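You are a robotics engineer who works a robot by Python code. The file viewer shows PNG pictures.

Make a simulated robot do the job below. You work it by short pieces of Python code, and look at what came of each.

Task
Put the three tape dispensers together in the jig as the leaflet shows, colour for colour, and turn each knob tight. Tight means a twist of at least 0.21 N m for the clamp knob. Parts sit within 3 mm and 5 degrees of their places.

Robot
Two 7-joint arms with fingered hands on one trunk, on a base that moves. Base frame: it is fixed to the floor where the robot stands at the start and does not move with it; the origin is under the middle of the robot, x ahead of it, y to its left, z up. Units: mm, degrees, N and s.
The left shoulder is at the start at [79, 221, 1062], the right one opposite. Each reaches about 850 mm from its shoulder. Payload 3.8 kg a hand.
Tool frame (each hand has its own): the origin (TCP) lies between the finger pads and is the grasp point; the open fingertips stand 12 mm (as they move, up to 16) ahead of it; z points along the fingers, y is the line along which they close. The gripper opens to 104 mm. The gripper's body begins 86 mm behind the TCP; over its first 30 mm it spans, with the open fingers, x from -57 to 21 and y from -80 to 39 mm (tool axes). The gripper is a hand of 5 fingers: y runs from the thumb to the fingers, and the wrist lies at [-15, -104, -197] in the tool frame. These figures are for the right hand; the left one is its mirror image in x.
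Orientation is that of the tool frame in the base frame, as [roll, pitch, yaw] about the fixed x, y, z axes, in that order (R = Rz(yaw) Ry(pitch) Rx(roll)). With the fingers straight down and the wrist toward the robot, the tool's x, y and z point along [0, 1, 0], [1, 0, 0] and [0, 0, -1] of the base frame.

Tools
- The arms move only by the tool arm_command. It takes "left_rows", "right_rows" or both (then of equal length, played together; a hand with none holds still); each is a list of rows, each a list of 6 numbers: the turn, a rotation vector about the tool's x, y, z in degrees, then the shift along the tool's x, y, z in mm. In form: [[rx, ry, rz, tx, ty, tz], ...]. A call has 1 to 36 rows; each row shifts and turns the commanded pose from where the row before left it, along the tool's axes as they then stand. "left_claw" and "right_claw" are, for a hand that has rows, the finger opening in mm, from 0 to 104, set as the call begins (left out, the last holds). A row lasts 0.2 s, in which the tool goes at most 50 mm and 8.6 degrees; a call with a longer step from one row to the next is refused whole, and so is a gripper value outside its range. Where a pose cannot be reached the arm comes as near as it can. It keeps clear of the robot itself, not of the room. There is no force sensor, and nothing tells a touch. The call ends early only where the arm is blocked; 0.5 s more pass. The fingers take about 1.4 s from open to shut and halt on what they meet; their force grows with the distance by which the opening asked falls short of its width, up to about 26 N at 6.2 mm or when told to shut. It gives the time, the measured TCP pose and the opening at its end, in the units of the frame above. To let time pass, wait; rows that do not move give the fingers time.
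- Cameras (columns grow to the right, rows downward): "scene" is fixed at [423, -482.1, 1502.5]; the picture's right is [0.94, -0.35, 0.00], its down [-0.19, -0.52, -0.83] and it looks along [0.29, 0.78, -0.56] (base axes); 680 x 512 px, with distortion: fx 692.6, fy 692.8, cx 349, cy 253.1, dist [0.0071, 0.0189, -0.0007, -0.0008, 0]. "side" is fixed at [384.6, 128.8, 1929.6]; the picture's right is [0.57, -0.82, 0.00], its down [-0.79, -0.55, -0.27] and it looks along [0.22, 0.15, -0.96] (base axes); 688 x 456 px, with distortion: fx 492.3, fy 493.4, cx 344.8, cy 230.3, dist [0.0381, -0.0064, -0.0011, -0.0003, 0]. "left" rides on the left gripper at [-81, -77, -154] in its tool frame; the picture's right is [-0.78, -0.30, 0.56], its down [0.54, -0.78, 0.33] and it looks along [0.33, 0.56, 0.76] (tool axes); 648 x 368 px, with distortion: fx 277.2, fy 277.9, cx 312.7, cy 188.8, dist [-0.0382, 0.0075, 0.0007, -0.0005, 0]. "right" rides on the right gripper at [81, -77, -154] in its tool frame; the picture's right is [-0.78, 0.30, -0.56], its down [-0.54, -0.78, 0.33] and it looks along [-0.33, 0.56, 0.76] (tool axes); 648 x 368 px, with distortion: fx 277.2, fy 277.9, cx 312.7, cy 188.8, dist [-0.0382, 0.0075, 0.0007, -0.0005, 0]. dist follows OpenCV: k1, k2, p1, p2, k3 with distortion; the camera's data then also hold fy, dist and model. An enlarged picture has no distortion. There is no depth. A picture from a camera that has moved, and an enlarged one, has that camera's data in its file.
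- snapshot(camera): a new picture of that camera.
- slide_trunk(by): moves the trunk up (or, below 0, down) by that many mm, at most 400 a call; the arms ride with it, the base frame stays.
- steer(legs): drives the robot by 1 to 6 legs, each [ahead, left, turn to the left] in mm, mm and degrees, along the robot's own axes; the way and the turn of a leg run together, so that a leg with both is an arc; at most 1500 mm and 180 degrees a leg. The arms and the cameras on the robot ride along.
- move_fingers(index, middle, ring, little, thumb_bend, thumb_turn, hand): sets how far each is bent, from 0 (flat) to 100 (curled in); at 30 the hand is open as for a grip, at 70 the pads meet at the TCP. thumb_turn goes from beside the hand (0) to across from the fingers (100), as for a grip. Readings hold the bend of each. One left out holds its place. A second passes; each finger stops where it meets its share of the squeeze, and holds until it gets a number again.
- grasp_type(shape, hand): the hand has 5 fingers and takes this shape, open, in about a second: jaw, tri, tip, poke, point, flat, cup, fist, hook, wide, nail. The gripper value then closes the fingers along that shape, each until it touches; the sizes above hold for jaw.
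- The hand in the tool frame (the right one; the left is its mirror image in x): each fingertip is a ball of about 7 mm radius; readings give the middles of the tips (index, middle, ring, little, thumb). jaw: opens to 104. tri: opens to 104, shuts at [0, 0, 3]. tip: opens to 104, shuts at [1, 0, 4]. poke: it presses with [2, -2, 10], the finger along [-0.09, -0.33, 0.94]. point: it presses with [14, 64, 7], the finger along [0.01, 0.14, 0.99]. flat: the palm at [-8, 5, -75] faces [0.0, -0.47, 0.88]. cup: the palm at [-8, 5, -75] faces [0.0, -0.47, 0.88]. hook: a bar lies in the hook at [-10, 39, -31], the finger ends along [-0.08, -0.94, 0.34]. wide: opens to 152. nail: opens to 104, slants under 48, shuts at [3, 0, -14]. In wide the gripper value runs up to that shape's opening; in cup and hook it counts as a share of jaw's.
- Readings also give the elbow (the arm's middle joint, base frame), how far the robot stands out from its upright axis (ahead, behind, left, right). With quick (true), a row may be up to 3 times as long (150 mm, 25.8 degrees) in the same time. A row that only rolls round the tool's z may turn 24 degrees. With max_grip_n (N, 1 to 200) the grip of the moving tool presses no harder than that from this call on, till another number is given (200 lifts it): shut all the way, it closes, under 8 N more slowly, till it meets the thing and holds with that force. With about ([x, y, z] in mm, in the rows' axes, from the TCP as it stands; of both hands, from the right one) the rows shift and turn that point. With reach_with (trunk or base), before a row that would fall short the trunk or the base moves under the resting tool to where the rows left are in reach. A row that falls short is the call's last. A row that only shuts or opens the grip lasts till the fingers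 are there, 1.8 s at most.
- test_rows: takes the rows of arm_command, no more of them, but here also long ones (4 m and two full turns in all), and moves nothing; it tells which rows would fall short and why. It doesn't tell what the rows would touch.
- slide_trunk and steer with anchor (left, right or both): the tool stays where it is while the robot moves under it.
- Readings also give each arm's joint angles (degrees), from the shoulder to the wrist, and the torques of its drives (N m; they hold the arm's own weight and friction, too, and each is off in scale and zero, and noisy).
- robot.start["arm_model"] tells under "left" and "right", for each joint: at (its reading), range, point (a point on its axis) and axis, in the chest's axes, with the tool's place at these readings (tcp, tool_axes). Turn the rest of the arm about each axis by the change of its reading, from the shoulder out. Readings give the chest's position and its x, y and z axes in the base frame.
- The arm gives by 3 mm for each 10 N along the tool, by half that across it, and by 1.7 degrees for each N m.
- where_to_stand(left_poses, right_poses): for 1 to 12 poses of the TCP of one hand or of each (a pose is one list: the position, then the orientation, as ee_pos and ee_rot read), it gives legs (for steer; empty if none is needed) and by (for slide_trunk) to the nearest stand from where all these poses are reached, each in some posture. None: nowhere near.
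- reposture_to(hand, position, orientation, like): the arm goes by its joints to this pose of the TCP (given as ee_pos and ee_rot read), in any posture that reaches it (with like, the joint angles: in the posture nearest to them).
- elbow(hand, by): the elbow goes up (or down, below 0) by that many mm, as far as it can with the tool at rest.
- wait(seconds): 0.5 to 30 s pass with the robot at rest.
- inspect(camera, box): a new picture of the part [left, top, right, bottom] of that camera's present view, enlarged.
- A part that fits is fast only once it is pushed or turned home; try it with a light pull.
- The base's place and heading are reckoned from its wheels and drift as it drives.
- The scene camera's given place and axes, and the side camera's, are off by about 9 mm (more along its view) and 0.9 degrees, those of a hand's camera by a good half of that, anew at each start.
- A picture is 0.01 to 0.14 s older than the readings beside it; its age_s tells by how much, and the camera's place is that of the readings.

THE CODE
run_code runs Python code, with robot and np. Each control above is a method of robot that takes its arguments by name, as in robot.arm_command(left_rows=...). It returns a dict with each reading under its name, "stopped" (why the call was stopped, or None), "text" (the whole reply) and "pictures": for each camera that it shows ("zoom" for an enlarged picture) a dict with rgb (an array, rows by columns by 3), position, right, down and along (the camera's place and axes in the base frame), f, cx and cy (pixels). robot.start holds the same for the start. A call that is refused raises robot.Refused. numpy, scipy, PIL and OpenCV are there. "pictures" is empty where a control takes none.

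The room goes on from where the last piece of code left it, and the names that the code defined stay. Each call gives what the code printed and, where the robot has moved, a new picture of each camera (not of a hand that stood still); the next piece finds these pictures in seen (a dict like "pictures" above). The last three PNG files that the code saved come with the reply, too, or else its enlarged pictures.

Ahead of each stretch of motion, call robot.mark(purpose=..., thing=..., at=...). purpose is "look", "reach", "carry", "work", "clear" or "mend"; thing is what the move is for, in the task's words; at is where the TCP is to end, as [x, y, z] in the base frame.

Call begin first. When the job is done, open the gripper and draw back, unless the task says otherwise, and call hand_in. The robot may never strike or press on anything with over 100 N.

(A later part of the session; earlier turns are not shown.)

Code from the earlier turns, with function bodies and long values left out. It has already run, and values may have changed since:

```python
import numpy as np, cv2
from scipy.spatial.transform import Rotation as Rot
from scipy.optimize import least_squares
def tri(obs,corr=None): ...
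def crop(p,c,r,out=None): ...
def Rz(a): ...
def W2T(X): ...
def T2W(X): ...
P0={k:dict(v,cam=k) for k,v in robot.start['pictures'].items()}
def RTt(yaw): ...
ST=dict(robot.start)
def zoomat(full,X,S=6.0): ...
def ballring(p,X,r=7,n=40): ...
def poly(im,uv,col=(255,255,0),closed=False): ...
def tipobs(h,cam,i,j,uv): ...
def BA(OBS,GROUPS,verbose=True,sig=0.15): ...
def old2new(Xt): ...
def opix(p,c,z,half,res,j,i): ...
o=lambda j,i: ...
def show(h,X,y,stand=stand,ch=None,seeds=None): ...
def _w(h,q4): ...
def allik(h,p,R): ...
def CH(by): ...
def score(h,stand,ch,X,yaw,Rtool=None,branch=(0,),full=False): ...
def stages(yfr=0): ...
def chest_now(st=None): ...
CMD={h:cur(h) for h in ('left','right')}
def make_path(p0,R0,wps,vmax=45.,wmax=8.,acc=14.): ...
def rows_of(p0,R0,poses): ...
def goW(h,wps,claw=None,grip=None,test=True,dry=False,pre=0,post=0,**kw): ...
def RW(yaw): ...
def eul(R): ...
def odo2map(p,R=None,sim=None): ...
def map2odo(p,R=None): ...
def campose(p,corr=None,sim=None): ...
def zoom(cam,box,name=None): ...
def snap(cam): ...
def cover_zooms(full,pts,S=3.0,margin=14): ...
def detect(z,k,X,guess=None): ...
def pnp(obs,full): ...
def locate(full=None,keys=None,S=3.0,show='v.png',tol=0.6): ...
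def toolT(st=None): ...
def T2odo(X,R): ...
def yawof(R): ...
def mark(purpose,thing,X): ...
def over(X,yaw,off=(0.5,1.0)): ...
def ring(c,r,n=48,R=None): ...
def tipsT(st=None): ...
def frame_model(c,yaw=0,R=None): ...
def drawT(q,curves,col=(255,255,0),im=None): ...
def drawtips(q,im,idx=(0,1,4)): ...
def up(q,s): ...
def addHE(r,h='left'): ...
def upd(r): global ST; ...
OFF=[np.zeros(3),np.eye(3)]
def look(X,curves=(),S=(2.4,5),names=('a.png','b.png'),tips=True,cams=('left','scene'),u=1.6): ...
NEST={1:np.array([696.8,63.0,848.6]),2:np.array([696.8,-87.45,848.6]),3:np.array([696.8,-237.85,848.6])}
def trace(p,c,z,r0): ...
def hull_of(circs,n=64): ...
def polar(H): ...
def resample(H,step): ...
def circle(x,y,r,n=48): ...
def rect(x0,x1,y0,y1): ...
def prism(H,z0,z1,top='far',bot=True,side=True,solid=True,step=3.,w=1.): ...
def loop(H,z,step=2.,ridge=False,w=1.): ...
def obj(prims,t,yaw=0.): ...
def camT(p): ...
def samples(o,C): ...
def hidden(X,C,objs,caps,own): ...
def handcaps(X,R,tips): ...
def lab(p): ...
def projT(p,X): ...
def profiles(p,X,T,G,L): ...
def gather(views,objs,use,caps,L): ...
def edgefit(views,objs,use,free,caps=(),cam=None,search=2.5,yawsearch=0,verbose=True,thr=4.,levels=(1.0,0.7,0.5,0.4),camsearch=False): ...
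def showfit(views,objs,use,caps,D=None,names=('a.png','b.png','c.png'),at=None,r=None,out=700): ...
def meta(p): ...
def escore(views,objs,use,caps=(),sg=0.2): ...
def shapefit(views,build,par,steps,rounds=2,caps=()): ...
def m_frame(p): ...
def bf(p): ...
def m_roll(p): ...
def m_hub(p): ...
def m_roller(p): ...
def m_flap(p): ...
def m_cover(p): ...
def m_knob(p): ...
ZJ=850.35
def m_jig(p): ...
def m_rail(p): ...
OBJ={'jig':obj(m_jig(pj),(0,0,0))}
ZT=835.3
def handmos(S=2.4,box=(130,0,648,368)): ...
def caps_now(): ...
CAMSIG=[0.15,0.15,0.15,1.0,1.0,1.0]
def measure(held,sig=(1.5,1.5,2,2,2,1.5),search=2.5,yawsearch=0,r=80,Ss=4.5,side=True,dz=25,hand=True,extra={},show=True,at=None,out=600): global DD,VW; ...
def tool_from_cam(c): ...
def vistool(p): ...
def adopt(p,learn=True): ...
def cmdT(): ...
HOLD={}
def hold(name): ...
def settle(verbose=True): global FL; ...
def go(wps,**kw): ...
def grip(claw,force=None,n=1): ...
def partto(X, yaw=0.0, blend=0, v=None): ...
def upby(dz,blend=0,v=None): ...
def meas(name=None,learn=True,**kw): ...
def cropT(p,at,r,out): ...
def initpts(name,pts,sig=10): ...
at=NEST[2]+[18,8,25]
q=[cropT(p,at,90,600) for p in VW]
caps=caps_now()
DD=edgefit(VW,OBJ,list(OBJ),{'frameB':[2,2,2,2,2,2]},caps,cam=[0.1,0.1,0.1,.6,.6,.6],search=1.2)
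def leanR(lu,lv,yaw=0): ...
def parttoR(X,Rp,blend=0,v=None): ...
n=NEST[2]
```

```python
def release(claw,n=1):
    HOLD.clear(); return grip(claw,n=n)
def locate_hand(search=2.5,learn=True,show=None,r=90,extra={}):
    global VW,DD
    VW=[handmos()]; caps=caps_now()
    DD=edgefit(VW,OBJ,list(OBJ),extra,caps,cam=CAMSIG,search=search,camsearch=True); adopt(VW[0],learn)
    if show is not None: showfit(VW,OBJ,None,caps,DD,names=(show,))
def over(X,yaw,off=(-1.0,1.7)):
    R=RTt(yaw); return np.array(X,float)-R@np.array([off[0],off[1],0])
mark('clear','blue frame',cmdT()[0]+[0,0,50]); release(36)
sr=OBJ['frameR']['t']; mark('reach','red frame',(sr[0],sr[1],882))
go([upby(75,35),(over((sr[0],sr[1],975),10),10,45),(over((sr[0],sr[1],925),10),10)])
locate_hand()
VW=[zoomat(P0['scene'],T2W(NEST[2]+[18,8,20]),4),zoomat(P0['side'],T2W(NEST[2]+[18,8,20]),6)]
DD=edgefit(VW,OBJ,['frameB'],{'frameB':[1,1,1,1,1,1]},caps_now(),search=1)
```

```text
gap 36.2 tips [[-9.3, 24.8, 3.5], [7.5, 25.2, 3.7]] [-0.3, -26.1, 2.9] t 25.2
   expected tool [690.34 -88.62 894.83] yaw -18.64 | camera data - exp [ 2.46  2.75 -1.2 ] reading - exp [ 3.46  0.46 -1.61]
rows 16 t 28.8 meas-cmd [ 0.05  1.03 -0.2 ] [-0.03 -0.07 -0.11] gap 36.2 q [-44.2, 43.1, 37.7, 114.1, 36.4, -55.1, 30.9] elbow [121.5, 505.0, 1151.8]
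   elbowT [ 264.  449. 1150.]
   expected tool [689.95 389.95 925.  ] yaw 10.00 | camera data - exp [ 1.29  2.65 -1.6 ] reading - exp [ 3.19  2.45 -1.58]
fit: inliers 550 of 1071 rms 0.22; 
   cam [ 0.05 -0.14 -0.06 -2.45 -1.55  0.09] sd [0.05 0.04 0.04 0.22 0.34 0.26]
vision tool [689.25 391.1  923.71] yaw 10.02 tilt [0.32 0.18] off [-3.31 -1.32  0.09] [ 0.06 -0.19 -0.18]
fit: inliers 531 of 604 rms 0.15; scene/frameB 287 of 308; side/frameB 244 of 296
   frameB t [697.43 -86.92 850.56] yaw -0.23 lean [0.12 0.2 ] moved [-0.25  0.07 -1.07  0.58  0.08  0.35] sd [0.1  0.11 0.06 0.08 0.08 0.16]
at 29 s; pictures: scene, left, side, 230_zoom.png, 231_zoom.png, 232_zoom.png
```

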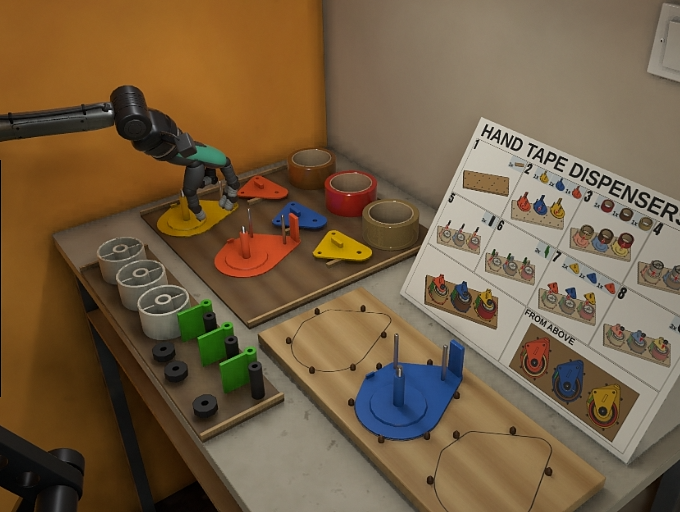

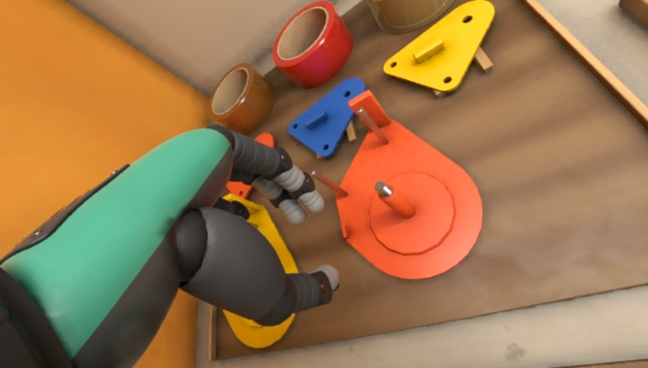

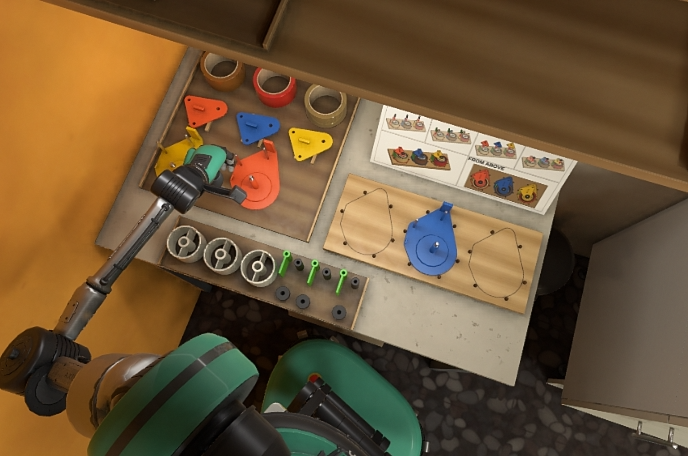

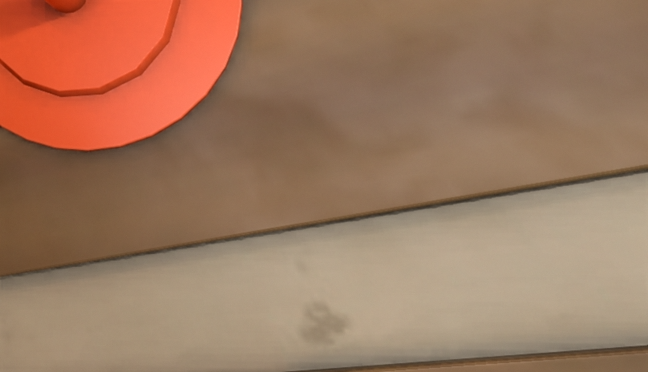

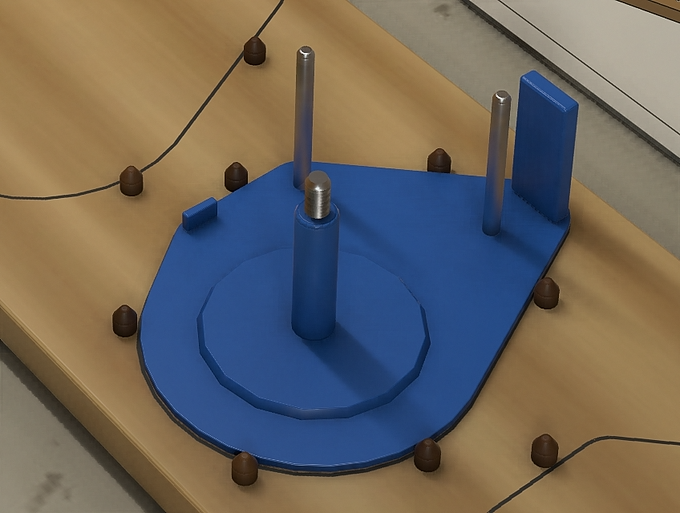

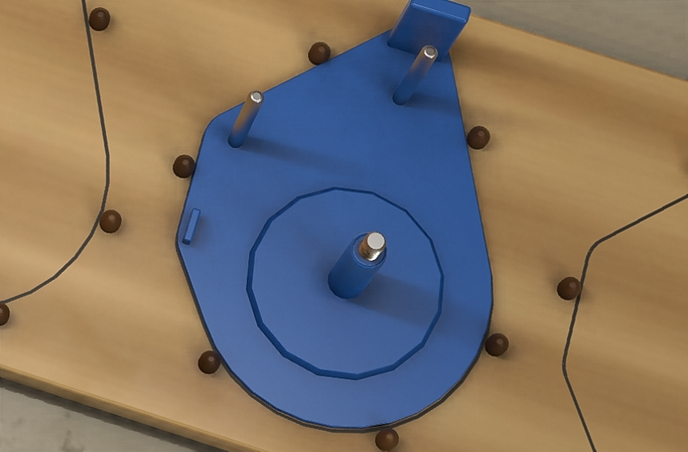

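```python
fs=dict(seen['side'],cam='side'); fc=dict(seen['scene'],cam='scene'); 
X,e=tri([(FL,(382,187)),(fc,(245,228))]); print(W2T(X),e)
X0=W2T(X); OBJ['frameR']['t']=np.array([X0[0],X0[1],ZT])
meas('frameR',sig=(0.3,0.3,8,5,5,0.3),search=4,yawsearch=8,Ss=4,r=100,at=OBJ['frameR']['t']+[18,8,20])
```

```text
[722.33 346.93 895.53] [0.53 0.53]
fit: inliers 561 of 863 rms 0.21; 
   cam [ 0.04 -0.15 -0.06 -2.5  -1.53  0.05] sd [0.05 0.04 0.04 0.22 0.34 0.25]
fit: inliers 2069 of 2644 rms 0.17; left/frameR 268 of 320; scene/frameR 261 of 311; side/frameR 270 of 313
   frameR t [718.25 345.1  835.23] yaw -0.86 lean [0.09 0.13] moved [-0.13  0.09 -0.86 -4.09 -1.83 -0.07] sd [0.08 0.07 0.05 0.07 0.08 0.11]
   cam [ 0.02 -0.02  0.   -0.05 -0.09 -0.14] sd [0.03 0.03 0.02 0.14 0.19 0.19]
vision tool [689.22 391.06 923.57] yaw 10.03 tilt [0.35 0.19] off [-3.33 -1.37 -0.04] [ 0.07 -0.22 -0.18]
at 29 s; pictures: a.png
```

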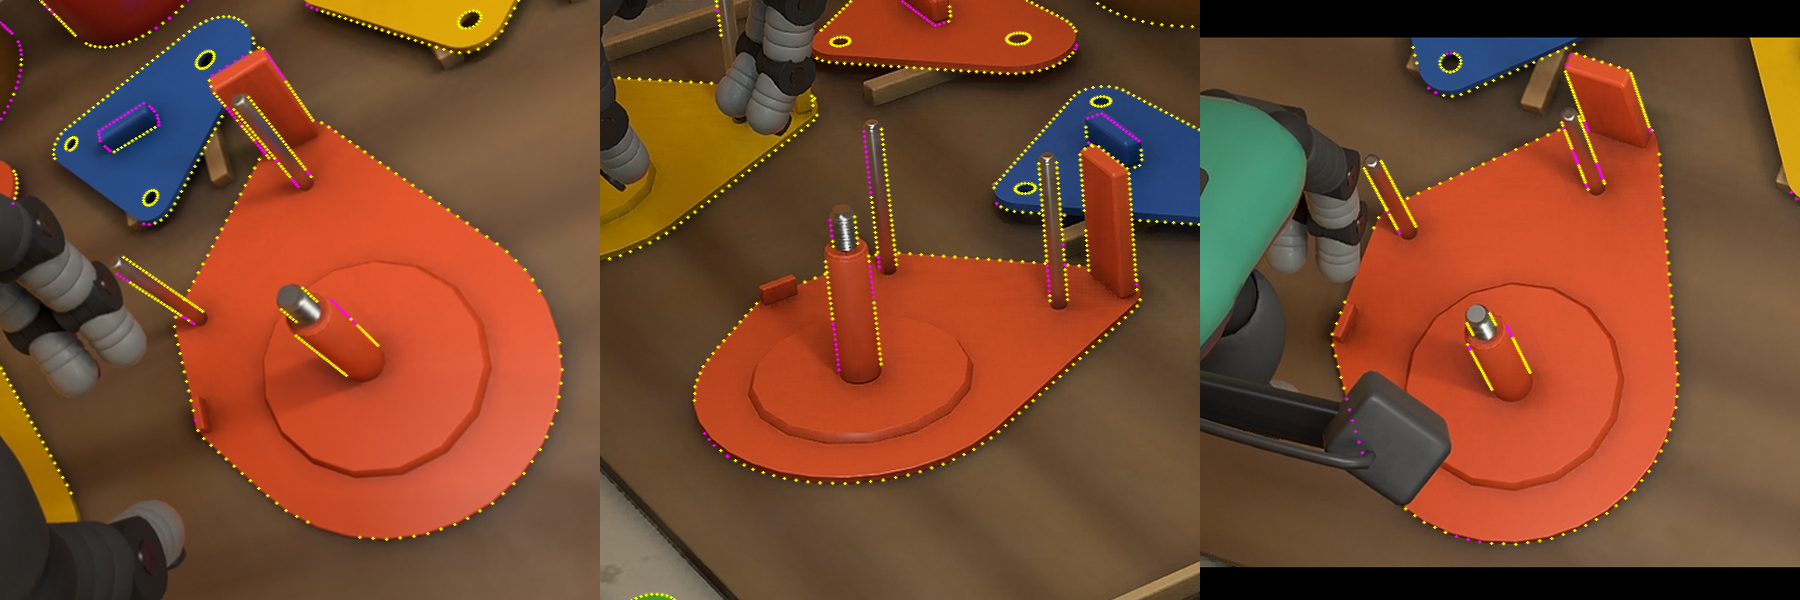

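```python
sr=OBJ['frameR']['t']; mark('reach','red frame',(sr[0],sr[1],882))
go([(over((sr[0],sr[1],925),12),12,12),(over((sr[0],sr[1],881),12),12,0,20)])
meas('frameR',sig=(0.3,0.3,2,2,2,0.3),search=1.5,Ss=4,r=70,at=OBJ['frameR']['t']+[0,0,30])
X,R=toolT(); print('axle in tool',R.T@(OBJ['frameR']['t']+[0,0,43]-X))
```

```text
rows 6 t 30.5 meas-cmd [ 1.59 -0.66 -0.43] [-0.33 -0.1  -0.19] gap 36.2 q [-31.9, 45.7, 21.3, 108.3, 26.1, -55.3, 41.8] elbow [169.4, 506.3, 1130.0]
   elbowT [ 311.  437. 1128.]
   expected tool [716.37 345.73 881.  ] yaw 12.00 | camera data - exp [ 4.47 -1.74 -0.18] reading - exp [ 4.93 -0.71 -0.38]
fit: inliers 403 of 733 rms 0.19; 
   cam [ 0.12  0.06  0.   -2.92 -0.7   0.25] sd [0.05 0.07 0.05 0.3  0.33 0.39]
fit: inliers 1524 of 2077 rms 0.16; left/frameR 199 of 226; scene/frameR 231 of 260; side/frameR 109 of 166
   frameR t [718.29 345.2  835.2 ] yaw -0.91 lean [0.11 0.07] moved [ 0.05  0.02 -0.04  0.05  0.09 -0.02] sd [0.1  0.08 0.08 0.09 0.13 0.13]
   cam [-0.03  0.   -0.04 -0.41  0.25  0.31] sd [0.03 0.05 0.03 0.17 0.18 0.23]
vision tool [717.43 343.75 881.47] yaw 12.03 tilt [-0.29 -0.29] off [-1.76 -2.97  0.43] [-0.29 -0.03 -0.15]
axle in tool [1.25 1.16 3.25]
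at 30 s; pictures: scene, left, side, a.png
```

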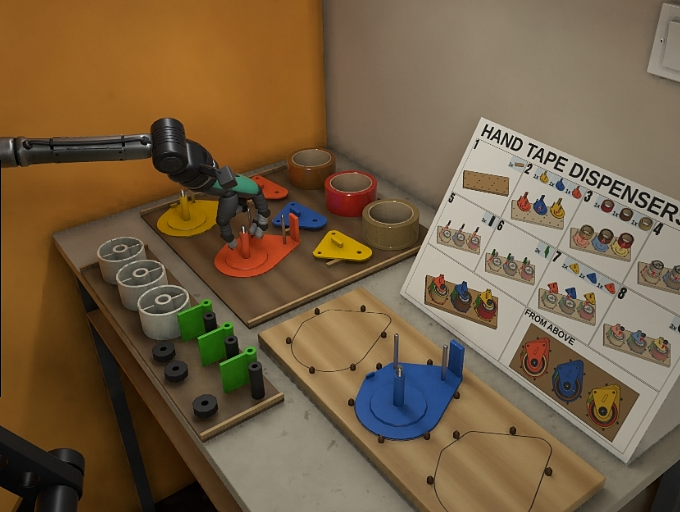

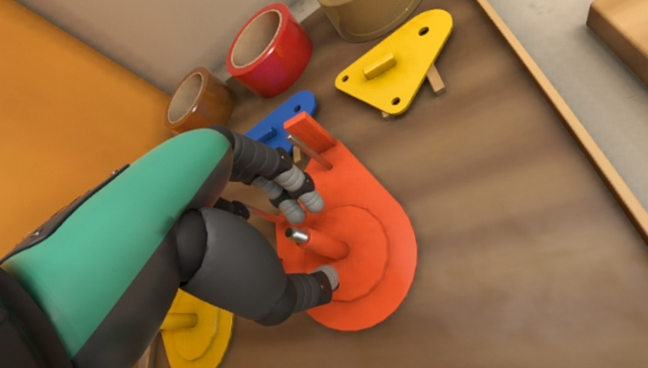

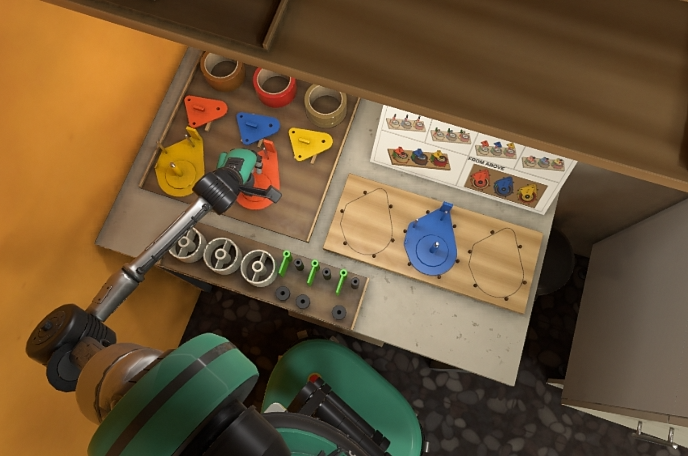

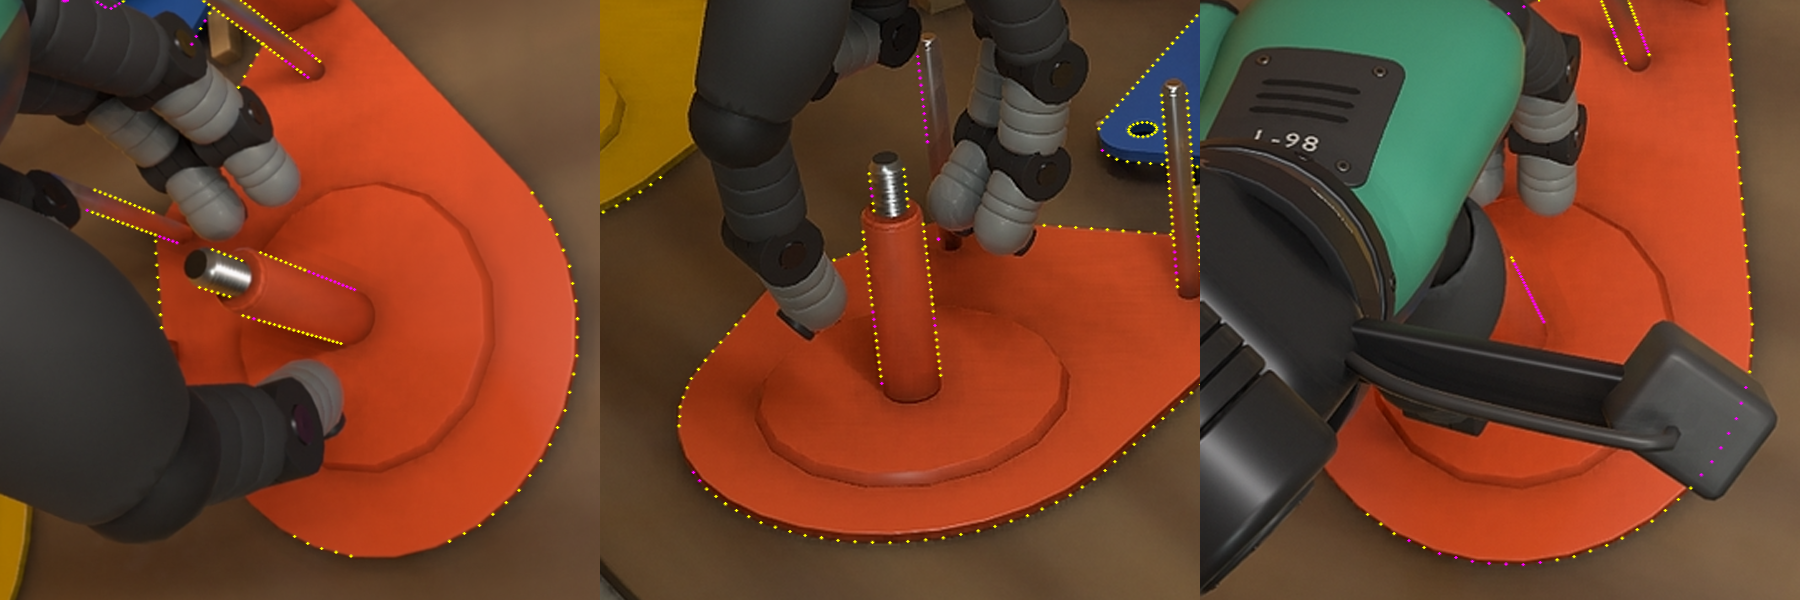

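```python
sr=OBJ['frameR']['t']
go([(over((sr[0],sr[1],881),12),12)],claw=20)
grip(4)
meas('frameR',sig=(0.5,0.5,2,2,2,0.5),search=2.5,yawsearch=2,Ss=4,r=70,at=OBJ['frameR']['t']+[0,0,30])
X,R=toolT(); print('axle in tool',R.T@(OBJ['frameR']['t']+OBJ['frameR']['R']@[0,0,43]-X))
```

```text
rows 1 t 31.2 meas-cmd [ 2.65  0.74 -0.56] [-0.15 -0.07  0.04] gap 24.3 q [-32.3, 45.5, 21.6, 108.3, 25.6, -54.9, 41.7] elbow [162.4, 501.8, 1127.7]
   elbowT [ 303.  434. 1126.]
   expected tool [716.42 345.82 881.  ] yaw 12.00 | camera data - exp [ 2.6   2.39 -1.29] reading - exp [ 5.28  2.31 -0.98]
gap 6.2 tips [[-7.7, 9.5, 4.0], [9.6, 7.2, 3.4]] [0.2, -12.2, 2.4] t 32.7
   expected tool [716.42 345.82 881.  ] yaw 12.00 | camera data - exp [ 2.71  2.32 -1.41] reading - exp [ 5.35  2.19 -0.98]
fit: inliers 424 of 713 rms 0.18; 
   cam [ 0.06  0.04 -0.03 -2.14 -1.4   0.82] sd [0.05 0.06 0.05 0.28 0.31 0.35]
fit: inliers 1516 of 1986 rms 0.17; left/frameR 170 of 186; scene/frameR 206 of 225; side/frameR 122 of 162
   frameR t [718.23 346.21 835.59] yaw -5.63 lean [ 0.31 -0.08] moved [ 0.14  0.19 -4.73 -0.06  1.01  0.38] sd [0.1  0.08 0.09 0.08 0.13 0.13]
   cam [-0.01  0.02 -0.01 -0.17  0.09  0.23] sd [0.03 0.05 0.03 0.17 0.18 0.22]
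vision tool [716.76 346.9  880.66] yaw 12.02 tilt [0.07 0.1 ] off [-1.74 -1.83  0.09] [-0.18 -0.07 -0.13]
axle in tool [-1.09  1.5   2.08]
at 33 s; pictures: scene, left, side, a.png
```

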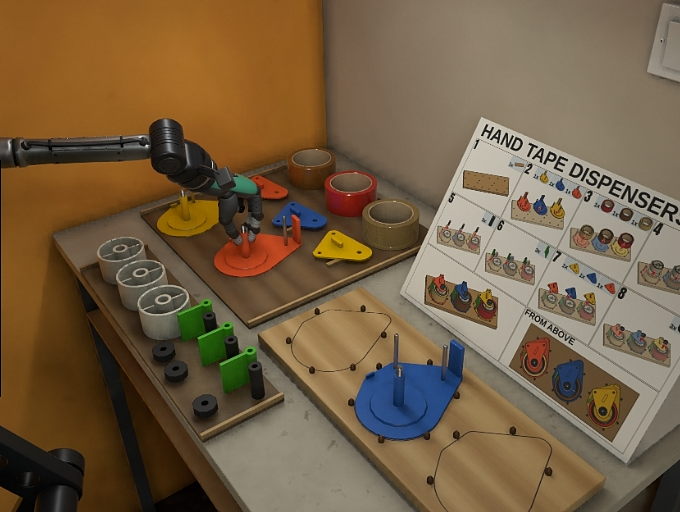

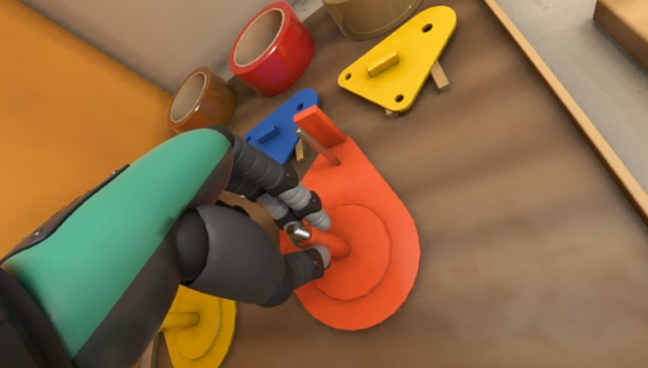

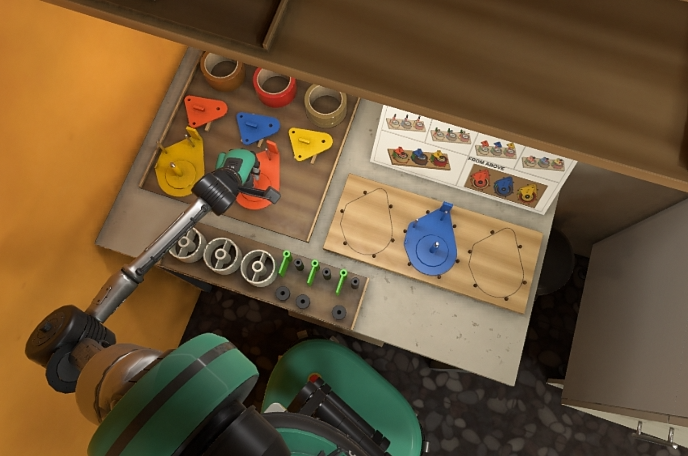

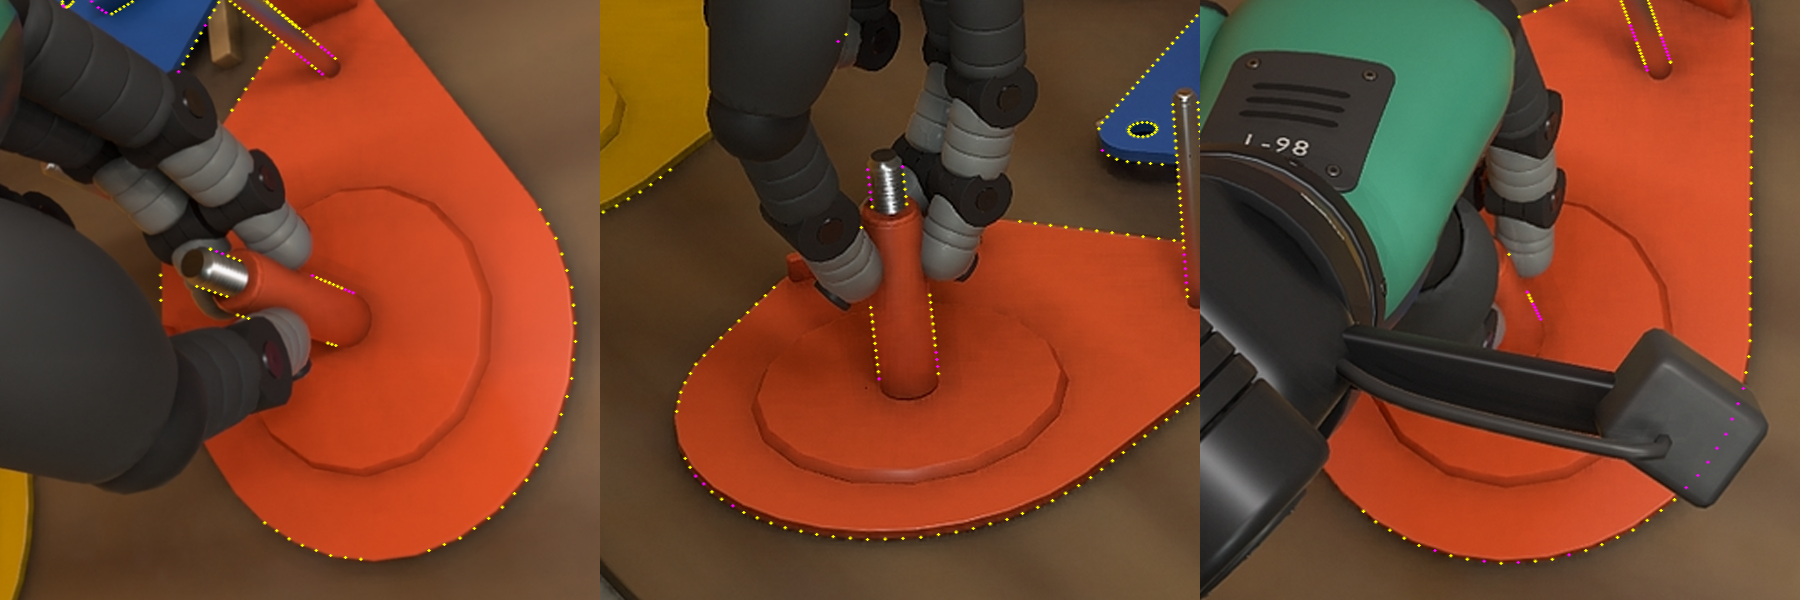

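```python
n=NEST[1]; mark('carry','red frame',n+[0,0,45])
go([upby(60,28,28),partto(n+[0,0,48],0,22),partto(n+[0,0,20],0,0,20)])
print(ST['left_fingertips'])
meas(at=n+[18,8,30],Ss=4,r=90,yawsearch=5,search=4,sig=(4,4,4,3,3,2))
```

```text
Traceback (most recent call last):
  File "code56", line 3, in <module>
    go([upby(60,28,28),partto(n+[0,0,48],0,22),partto(n+[0,0,20],0,0,20)])
                       ~~~~~~^^^^^^^^^^^^^^^^^
  File "code48", line 44, in partto
    R=Rz(yaw)@HOLD['R'].T; return (np.array(X,float)-R@HOLD['t'],R,blend,v)
              ~~~~^^^^^
KeyError: 'R'
at 33 s; pictures: none, as the robot has not moved
```

```python
hold('frameR')
go([upby(60,28,28),partto(n+[0,0,48],0,22),partto(n+[0,0,20],0,0,20)])
print(ST['left_fingertips'])
meas(at=n+[18,8,30],Ss=4,r=90,yawsearch=5,search=4,sig=(4,4,4,3,3,2))
```

```text
in hand [-1.04  1.22 45.08]
rows 11 t 35.4 meas-cmd [ 0.29  0.33 -0.71] [ 0.08  0.2  -0.39] gap 6.6 q [7.4, 30.5, -25.5, 115.0, -4.3, -92.8, 68.6] elbow [298.1, 410.9, 1055.8]
   elbowT [ 407.  309. 1054.]
   expected tool [694.88  63.55 915.42] yaw 17.66 | camera data - exp [ 1.15  1.7  -0.85] reading - exp [ 2.56  1.5  -0.8 ]
[[-8.6, 9.9, 3.8], [9.2, 6.6, 3.3], [25.3, -6.0, -61.5], [36.5, -6.7, -67.9], [-1.2, -12.1, 2.7]]
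fit: inliers 510 of 675 rms 0.18; 
   cam [ 0.12 -0.01  0.   -1.8  -2.34  1.01] sd [0.04 0.07 0.02 0.27 0.17 0.24]
fit: inliers 1321 of 1551 rms 0.16; left/frameR 163 of 172; scene/frameR 223 of 226; side/frameR 105 of 116
   frameR t [691.09  59.57 869.93] yaw -0.61 lean [6.58 3.16] moved [-3.16  6.6  -0.41 -5.56 -3.39 -0.42] sd [0.1  0.09 0.08 0.08 0.12 0.14]
   cam [ 0.04  0.01  0.01  0.25 -0.16 -0.15] sd [0.03 0.05 0.02 0.18 0.13 0.19]
vision tool [694.46  63.15 915.69] yaw 17.44 tilt [0.19 0.39] off [-2.03 -2.33  0.37] [ 0.09  0.2  -0.34]
in hand [-2.66 -4.52 45.72]
at 35 s; pictures: scene, left, side, a.png
```

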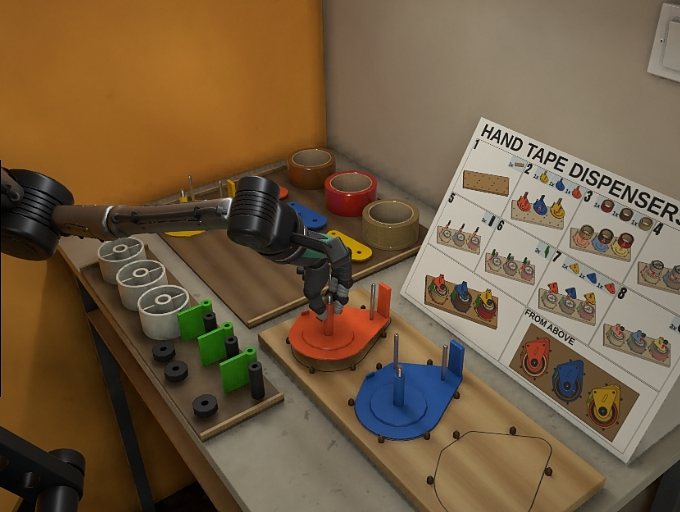

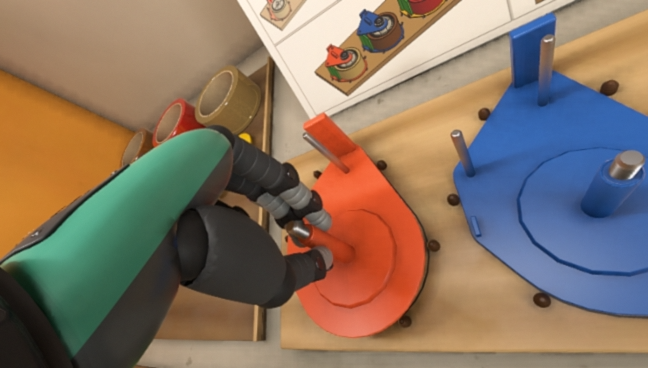

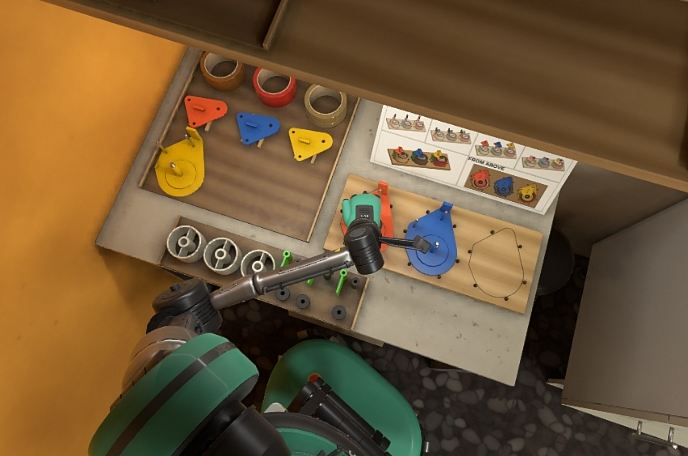

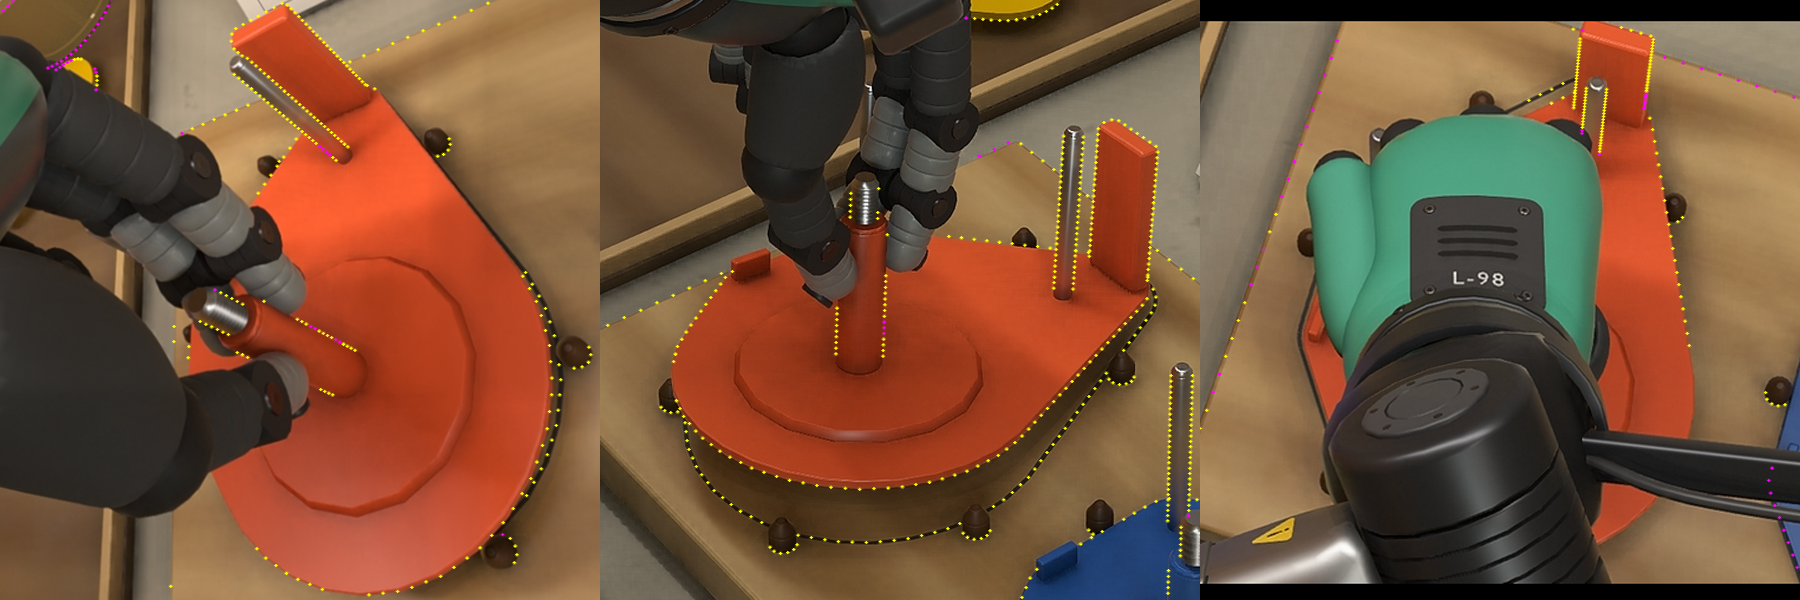

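```python
go([partto(n+[0,0,12],0,4,14),partto(n+[-0.2,0,-0.4],0,0,7)])
meas(at=n+[18,8,20],Ss=4,r=90,yawsearch=2,search=2,sig=(2,2,2,2,2,2))
```

```text
rows 5 t 36.9 meas-cmd [ 1.17 -0.49  0.76] [-0.2   0.18 -0.02] gap 5.1 q [5.9, 30.9, -31.0, 112.9, -14.3, -89.4, 74.8] elbow [286.6, 409.4, 1054.2]
   elbowT [ 396.  311. 1053.]
   expected tool [694.52  63.99 895.92] yaw 17.79 | camera data - exp [ 0.61  0.94 -1.34] reading - exp [3.59 0.87 0.4 ]
fit: inliers 408 of 552 rms 0.18; 
   cam [ 0.04 -0.08  0.04 -1.01 -1.81  1.14] sd [0.04 0.08 0.02 0.24 0.15 0.31]
fit: inliers 1179 of 1456 rms 0.17; left/frameR 164 of 189; scene/frameR 187 of 203; side/frameR 120 of 162
   frameR t [696.87  62.45 849.83] yaw -0.44 lean [-0.18  0.  ] moved [-0.   -0.18 -0.44  0.42 -0.51 -0.12] sd [0.13 0.11 0.09 0.1  0.15 0.19]
   cam [ 0.   -0.    0.01  0.01 -0.03 -0.  ] sd [0.03 0.05 0.02 0.17 0.12 0.2 ]
vision tool [694.24  63.23 895.87] yaw 18.31 tilt [6.85 3.41] off [-2.09 -3.14  0.32] [-0.11  0.    0.14]
in hand [-2.43 -3.85 45.91]
at 37 s; pictures: scene, left, side, a.png
```

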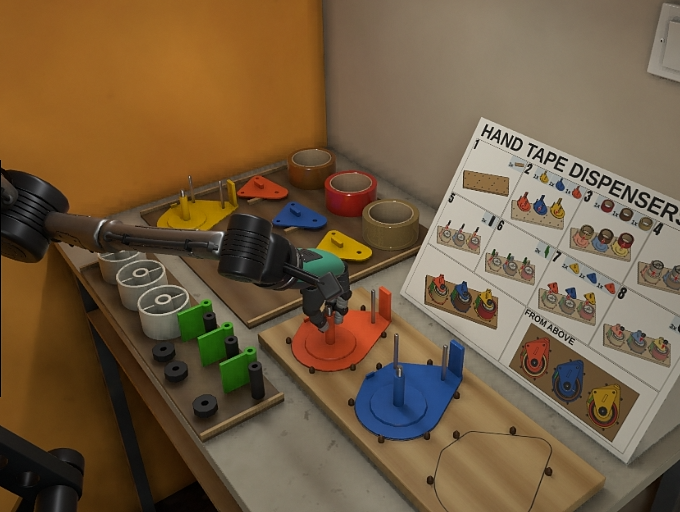

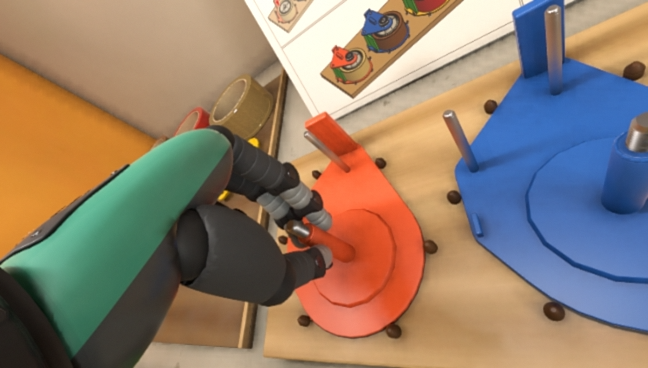

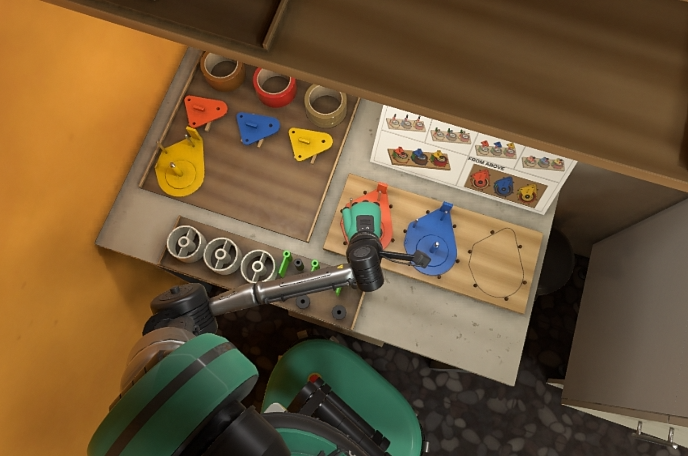

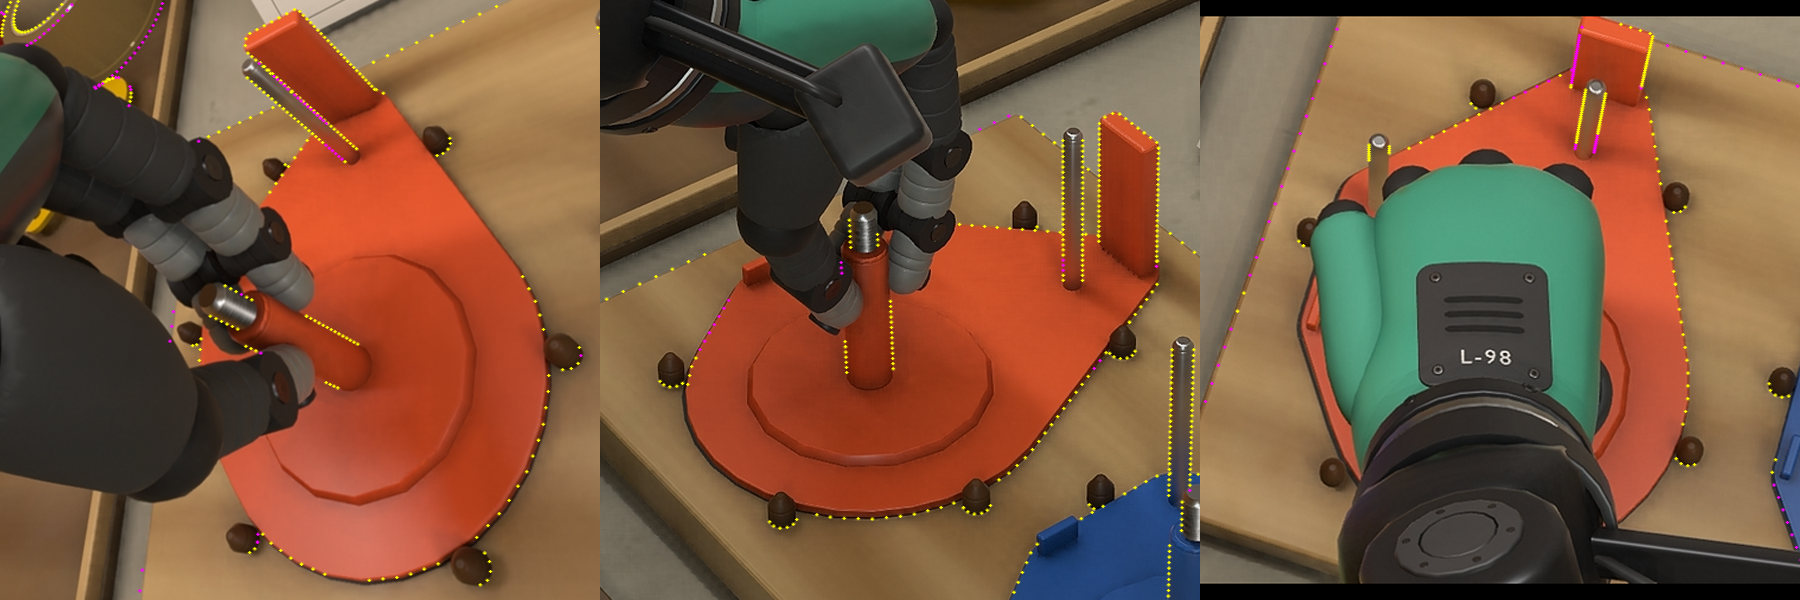

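```python
import io, contextlib
def dryrun(wps,every=1,**kw):
    W=[]
    for w in wps:
        X,o=w[0],w[1]; R=RTt(o) if np.ndim(o)==0 else o
        p,R=T2odo(X,R); W.append((p-OFF[0],OFF[1].T@R,w[2] if len(w)>2 else 0,w[3] if len(w)>3 else None))
    rows=rows_of(*CMD['left'],[(w[0],w[1]) for w in W])
    print(robot.test_rows(left_rows=rows)['text'].split('\n')[0])
sy=OBJ['frameY']['t']
for yw in (10,0,-10):
    dryrun([upby(70),(over((sy[0],sy[1],970),yw),yw),(over((sy[0],sy[1],881),yw),yw),(over((sy[0],sy[1],1000),yw),yw),((697,-238,1000),yw),((697,-238,890),leanR(-7,-4)@RTt(yw))])
```

```text
every row is in reach
every row is in reach
every row is in reach
at 37 s; pictures: scene, side
```

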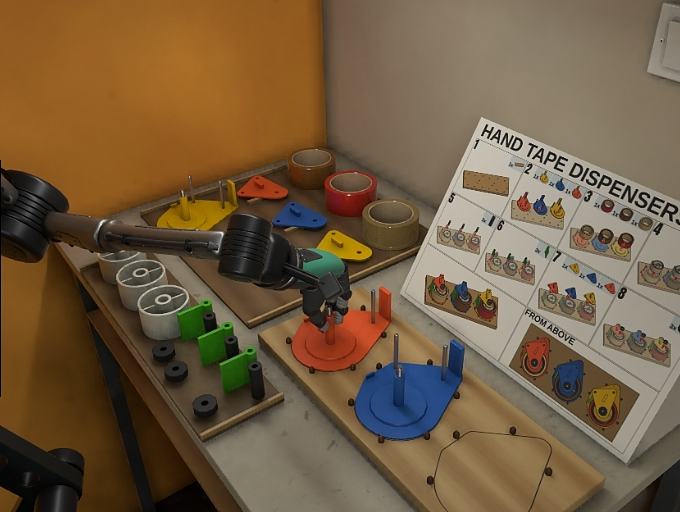

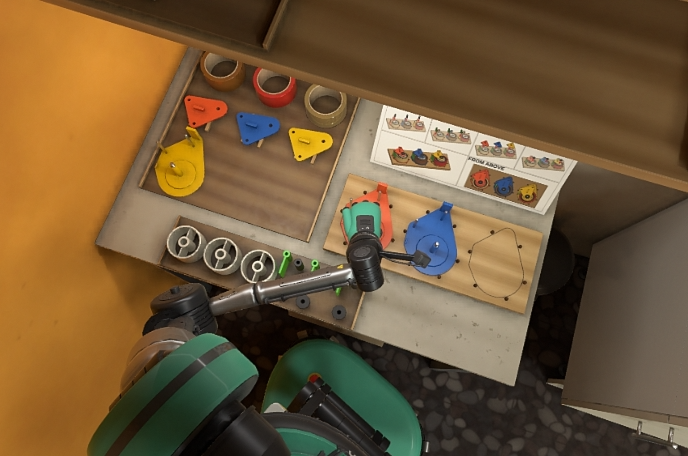

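```python
def over(X,yaw,off=(-0.3,1.6)):
    R=RTt(yaw); return np.array(X,float)-R@np.array([off[0],off[1],0])
def fitfixed(name,sig=(0.2,0.2,1.5,1.5,1.5,0.3),dz=20,Ss=4.5,search=1.5,r=85,show='b.png',off=(0,0),yawsearch=0,out=450):
    X=OBJ[name]['t']+[off[0],off[1],dz]
    V=[zoomat(P0['scene'],T2W(X),Ss),zoomat(P0['side'],T2W(X),6)]; caps=caps_now()
    D=edgefit(V,OBJ,[name],{name:sig},caps,search=search,yawsearch=yawsearch)
    if show: showfit(V,OBJ,None,caps,D,at=X,r=r,out=out,names=(show,))
mark('clear','red frame',cmdT()[0]+[0,0,50]); release(36)
mark('reach','yellow frame',(sy[0],sy[1],882))
OFF[0]=np.array([-2.5,-1.9,0.1]); OFF[1]=Rot.from_rotvec(np.radians([-0.1,-0.05,-0.17])).as_matrix()
go([upby(75,35),(over((sy[0],sy[1],975),8),8,45),(over((sy[0],sy[1],920),8),8)])
OBJ['frameR']['R']=Rz(-0.4); OBJ['frameR']['t'][2]=ZJ; fitfixed('frameR',off=(18,8),Ss=4)
meas('frameY',sig=(0.2,0.2,2,2,2,0.3),search=2,Ss=4.5,r=80,at=OBJ['frameY']['t']+[10,5,30],out=500)
```

```text
gap 35.4 tips [[-9.2, 24.6, 4.2], [8.6, 24.7, 4.5]] [-0.3, -25.8, 2.9] t 38.6
   expected tool [694.24  63.23 895.87] yaw 18.31 | camera data - exp [ 0.56  1.93 -1.22] reading - exp [ 3.65  1.59 -0.06]
rows 16 t 42.1 meas-cmd [-0.7   3.32  0.92] [-0.09  0.17 -0.28] gap 35.4 q [-44.6, 44.5, 48.9, 92.5, 59.9, -48.8, -0.4] elbow [126.5, 516.0, 1159.2]
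   elbowT [ 272.  458. 1158.]
   expected tool [689.96 524.25 920.  ] yaw 8.00 | camera data - exp [0.97 3.81 0.08] reading - exp [3.2  4.5  0.82]
fit: inliers 550 of 620 rms 0.15; scene/frameR 289 of 304; side/frameR 261 of 316
   frameR t [696.67  62.44 850.44] yaw -0.36 lean [0.14 0.14] moved [-0.14  0.14  0.04 -0.2  -0.01  0.09] sd [0.09 0.09 0.06 0.08 0.07 0.15]
fit: inliers 349 of 558 rms 0.20; 
   cam [-0.08 -0.01 -0.15 -1.14 -1.05  0.4 ] sd [0.07 0.09 0.06 0.37 0.5  0.49]
fit: inliers 1190 of 1623 rms 0.17; left/frameY 229 of 250; scene/frameY 262 of 297; side/frameY 170 of 229
   frameY t [691.61 524.53 835.26] yaw -0.19 lean [0.1  0.11] moved [-0.11  0.1  -0.19  0.02  0.35 -0.04] sd [0.08 0.07 0.07 0.07 0.12 0.11]
   cam [-0.   -0.03  0.04 -0.77 -0.2   0.43] sd [0.04 0.05 0.04 0.21 0.27 0.26]
vision tool [689.31 526.51 920.84] yaw 7.91 tilt [-0.22 -0.03] off [-3.76  0.08  0.94] [-0.19  0.15 -0.26]
at 42 s; pictures: scene, left, side, b.png, a.png
```

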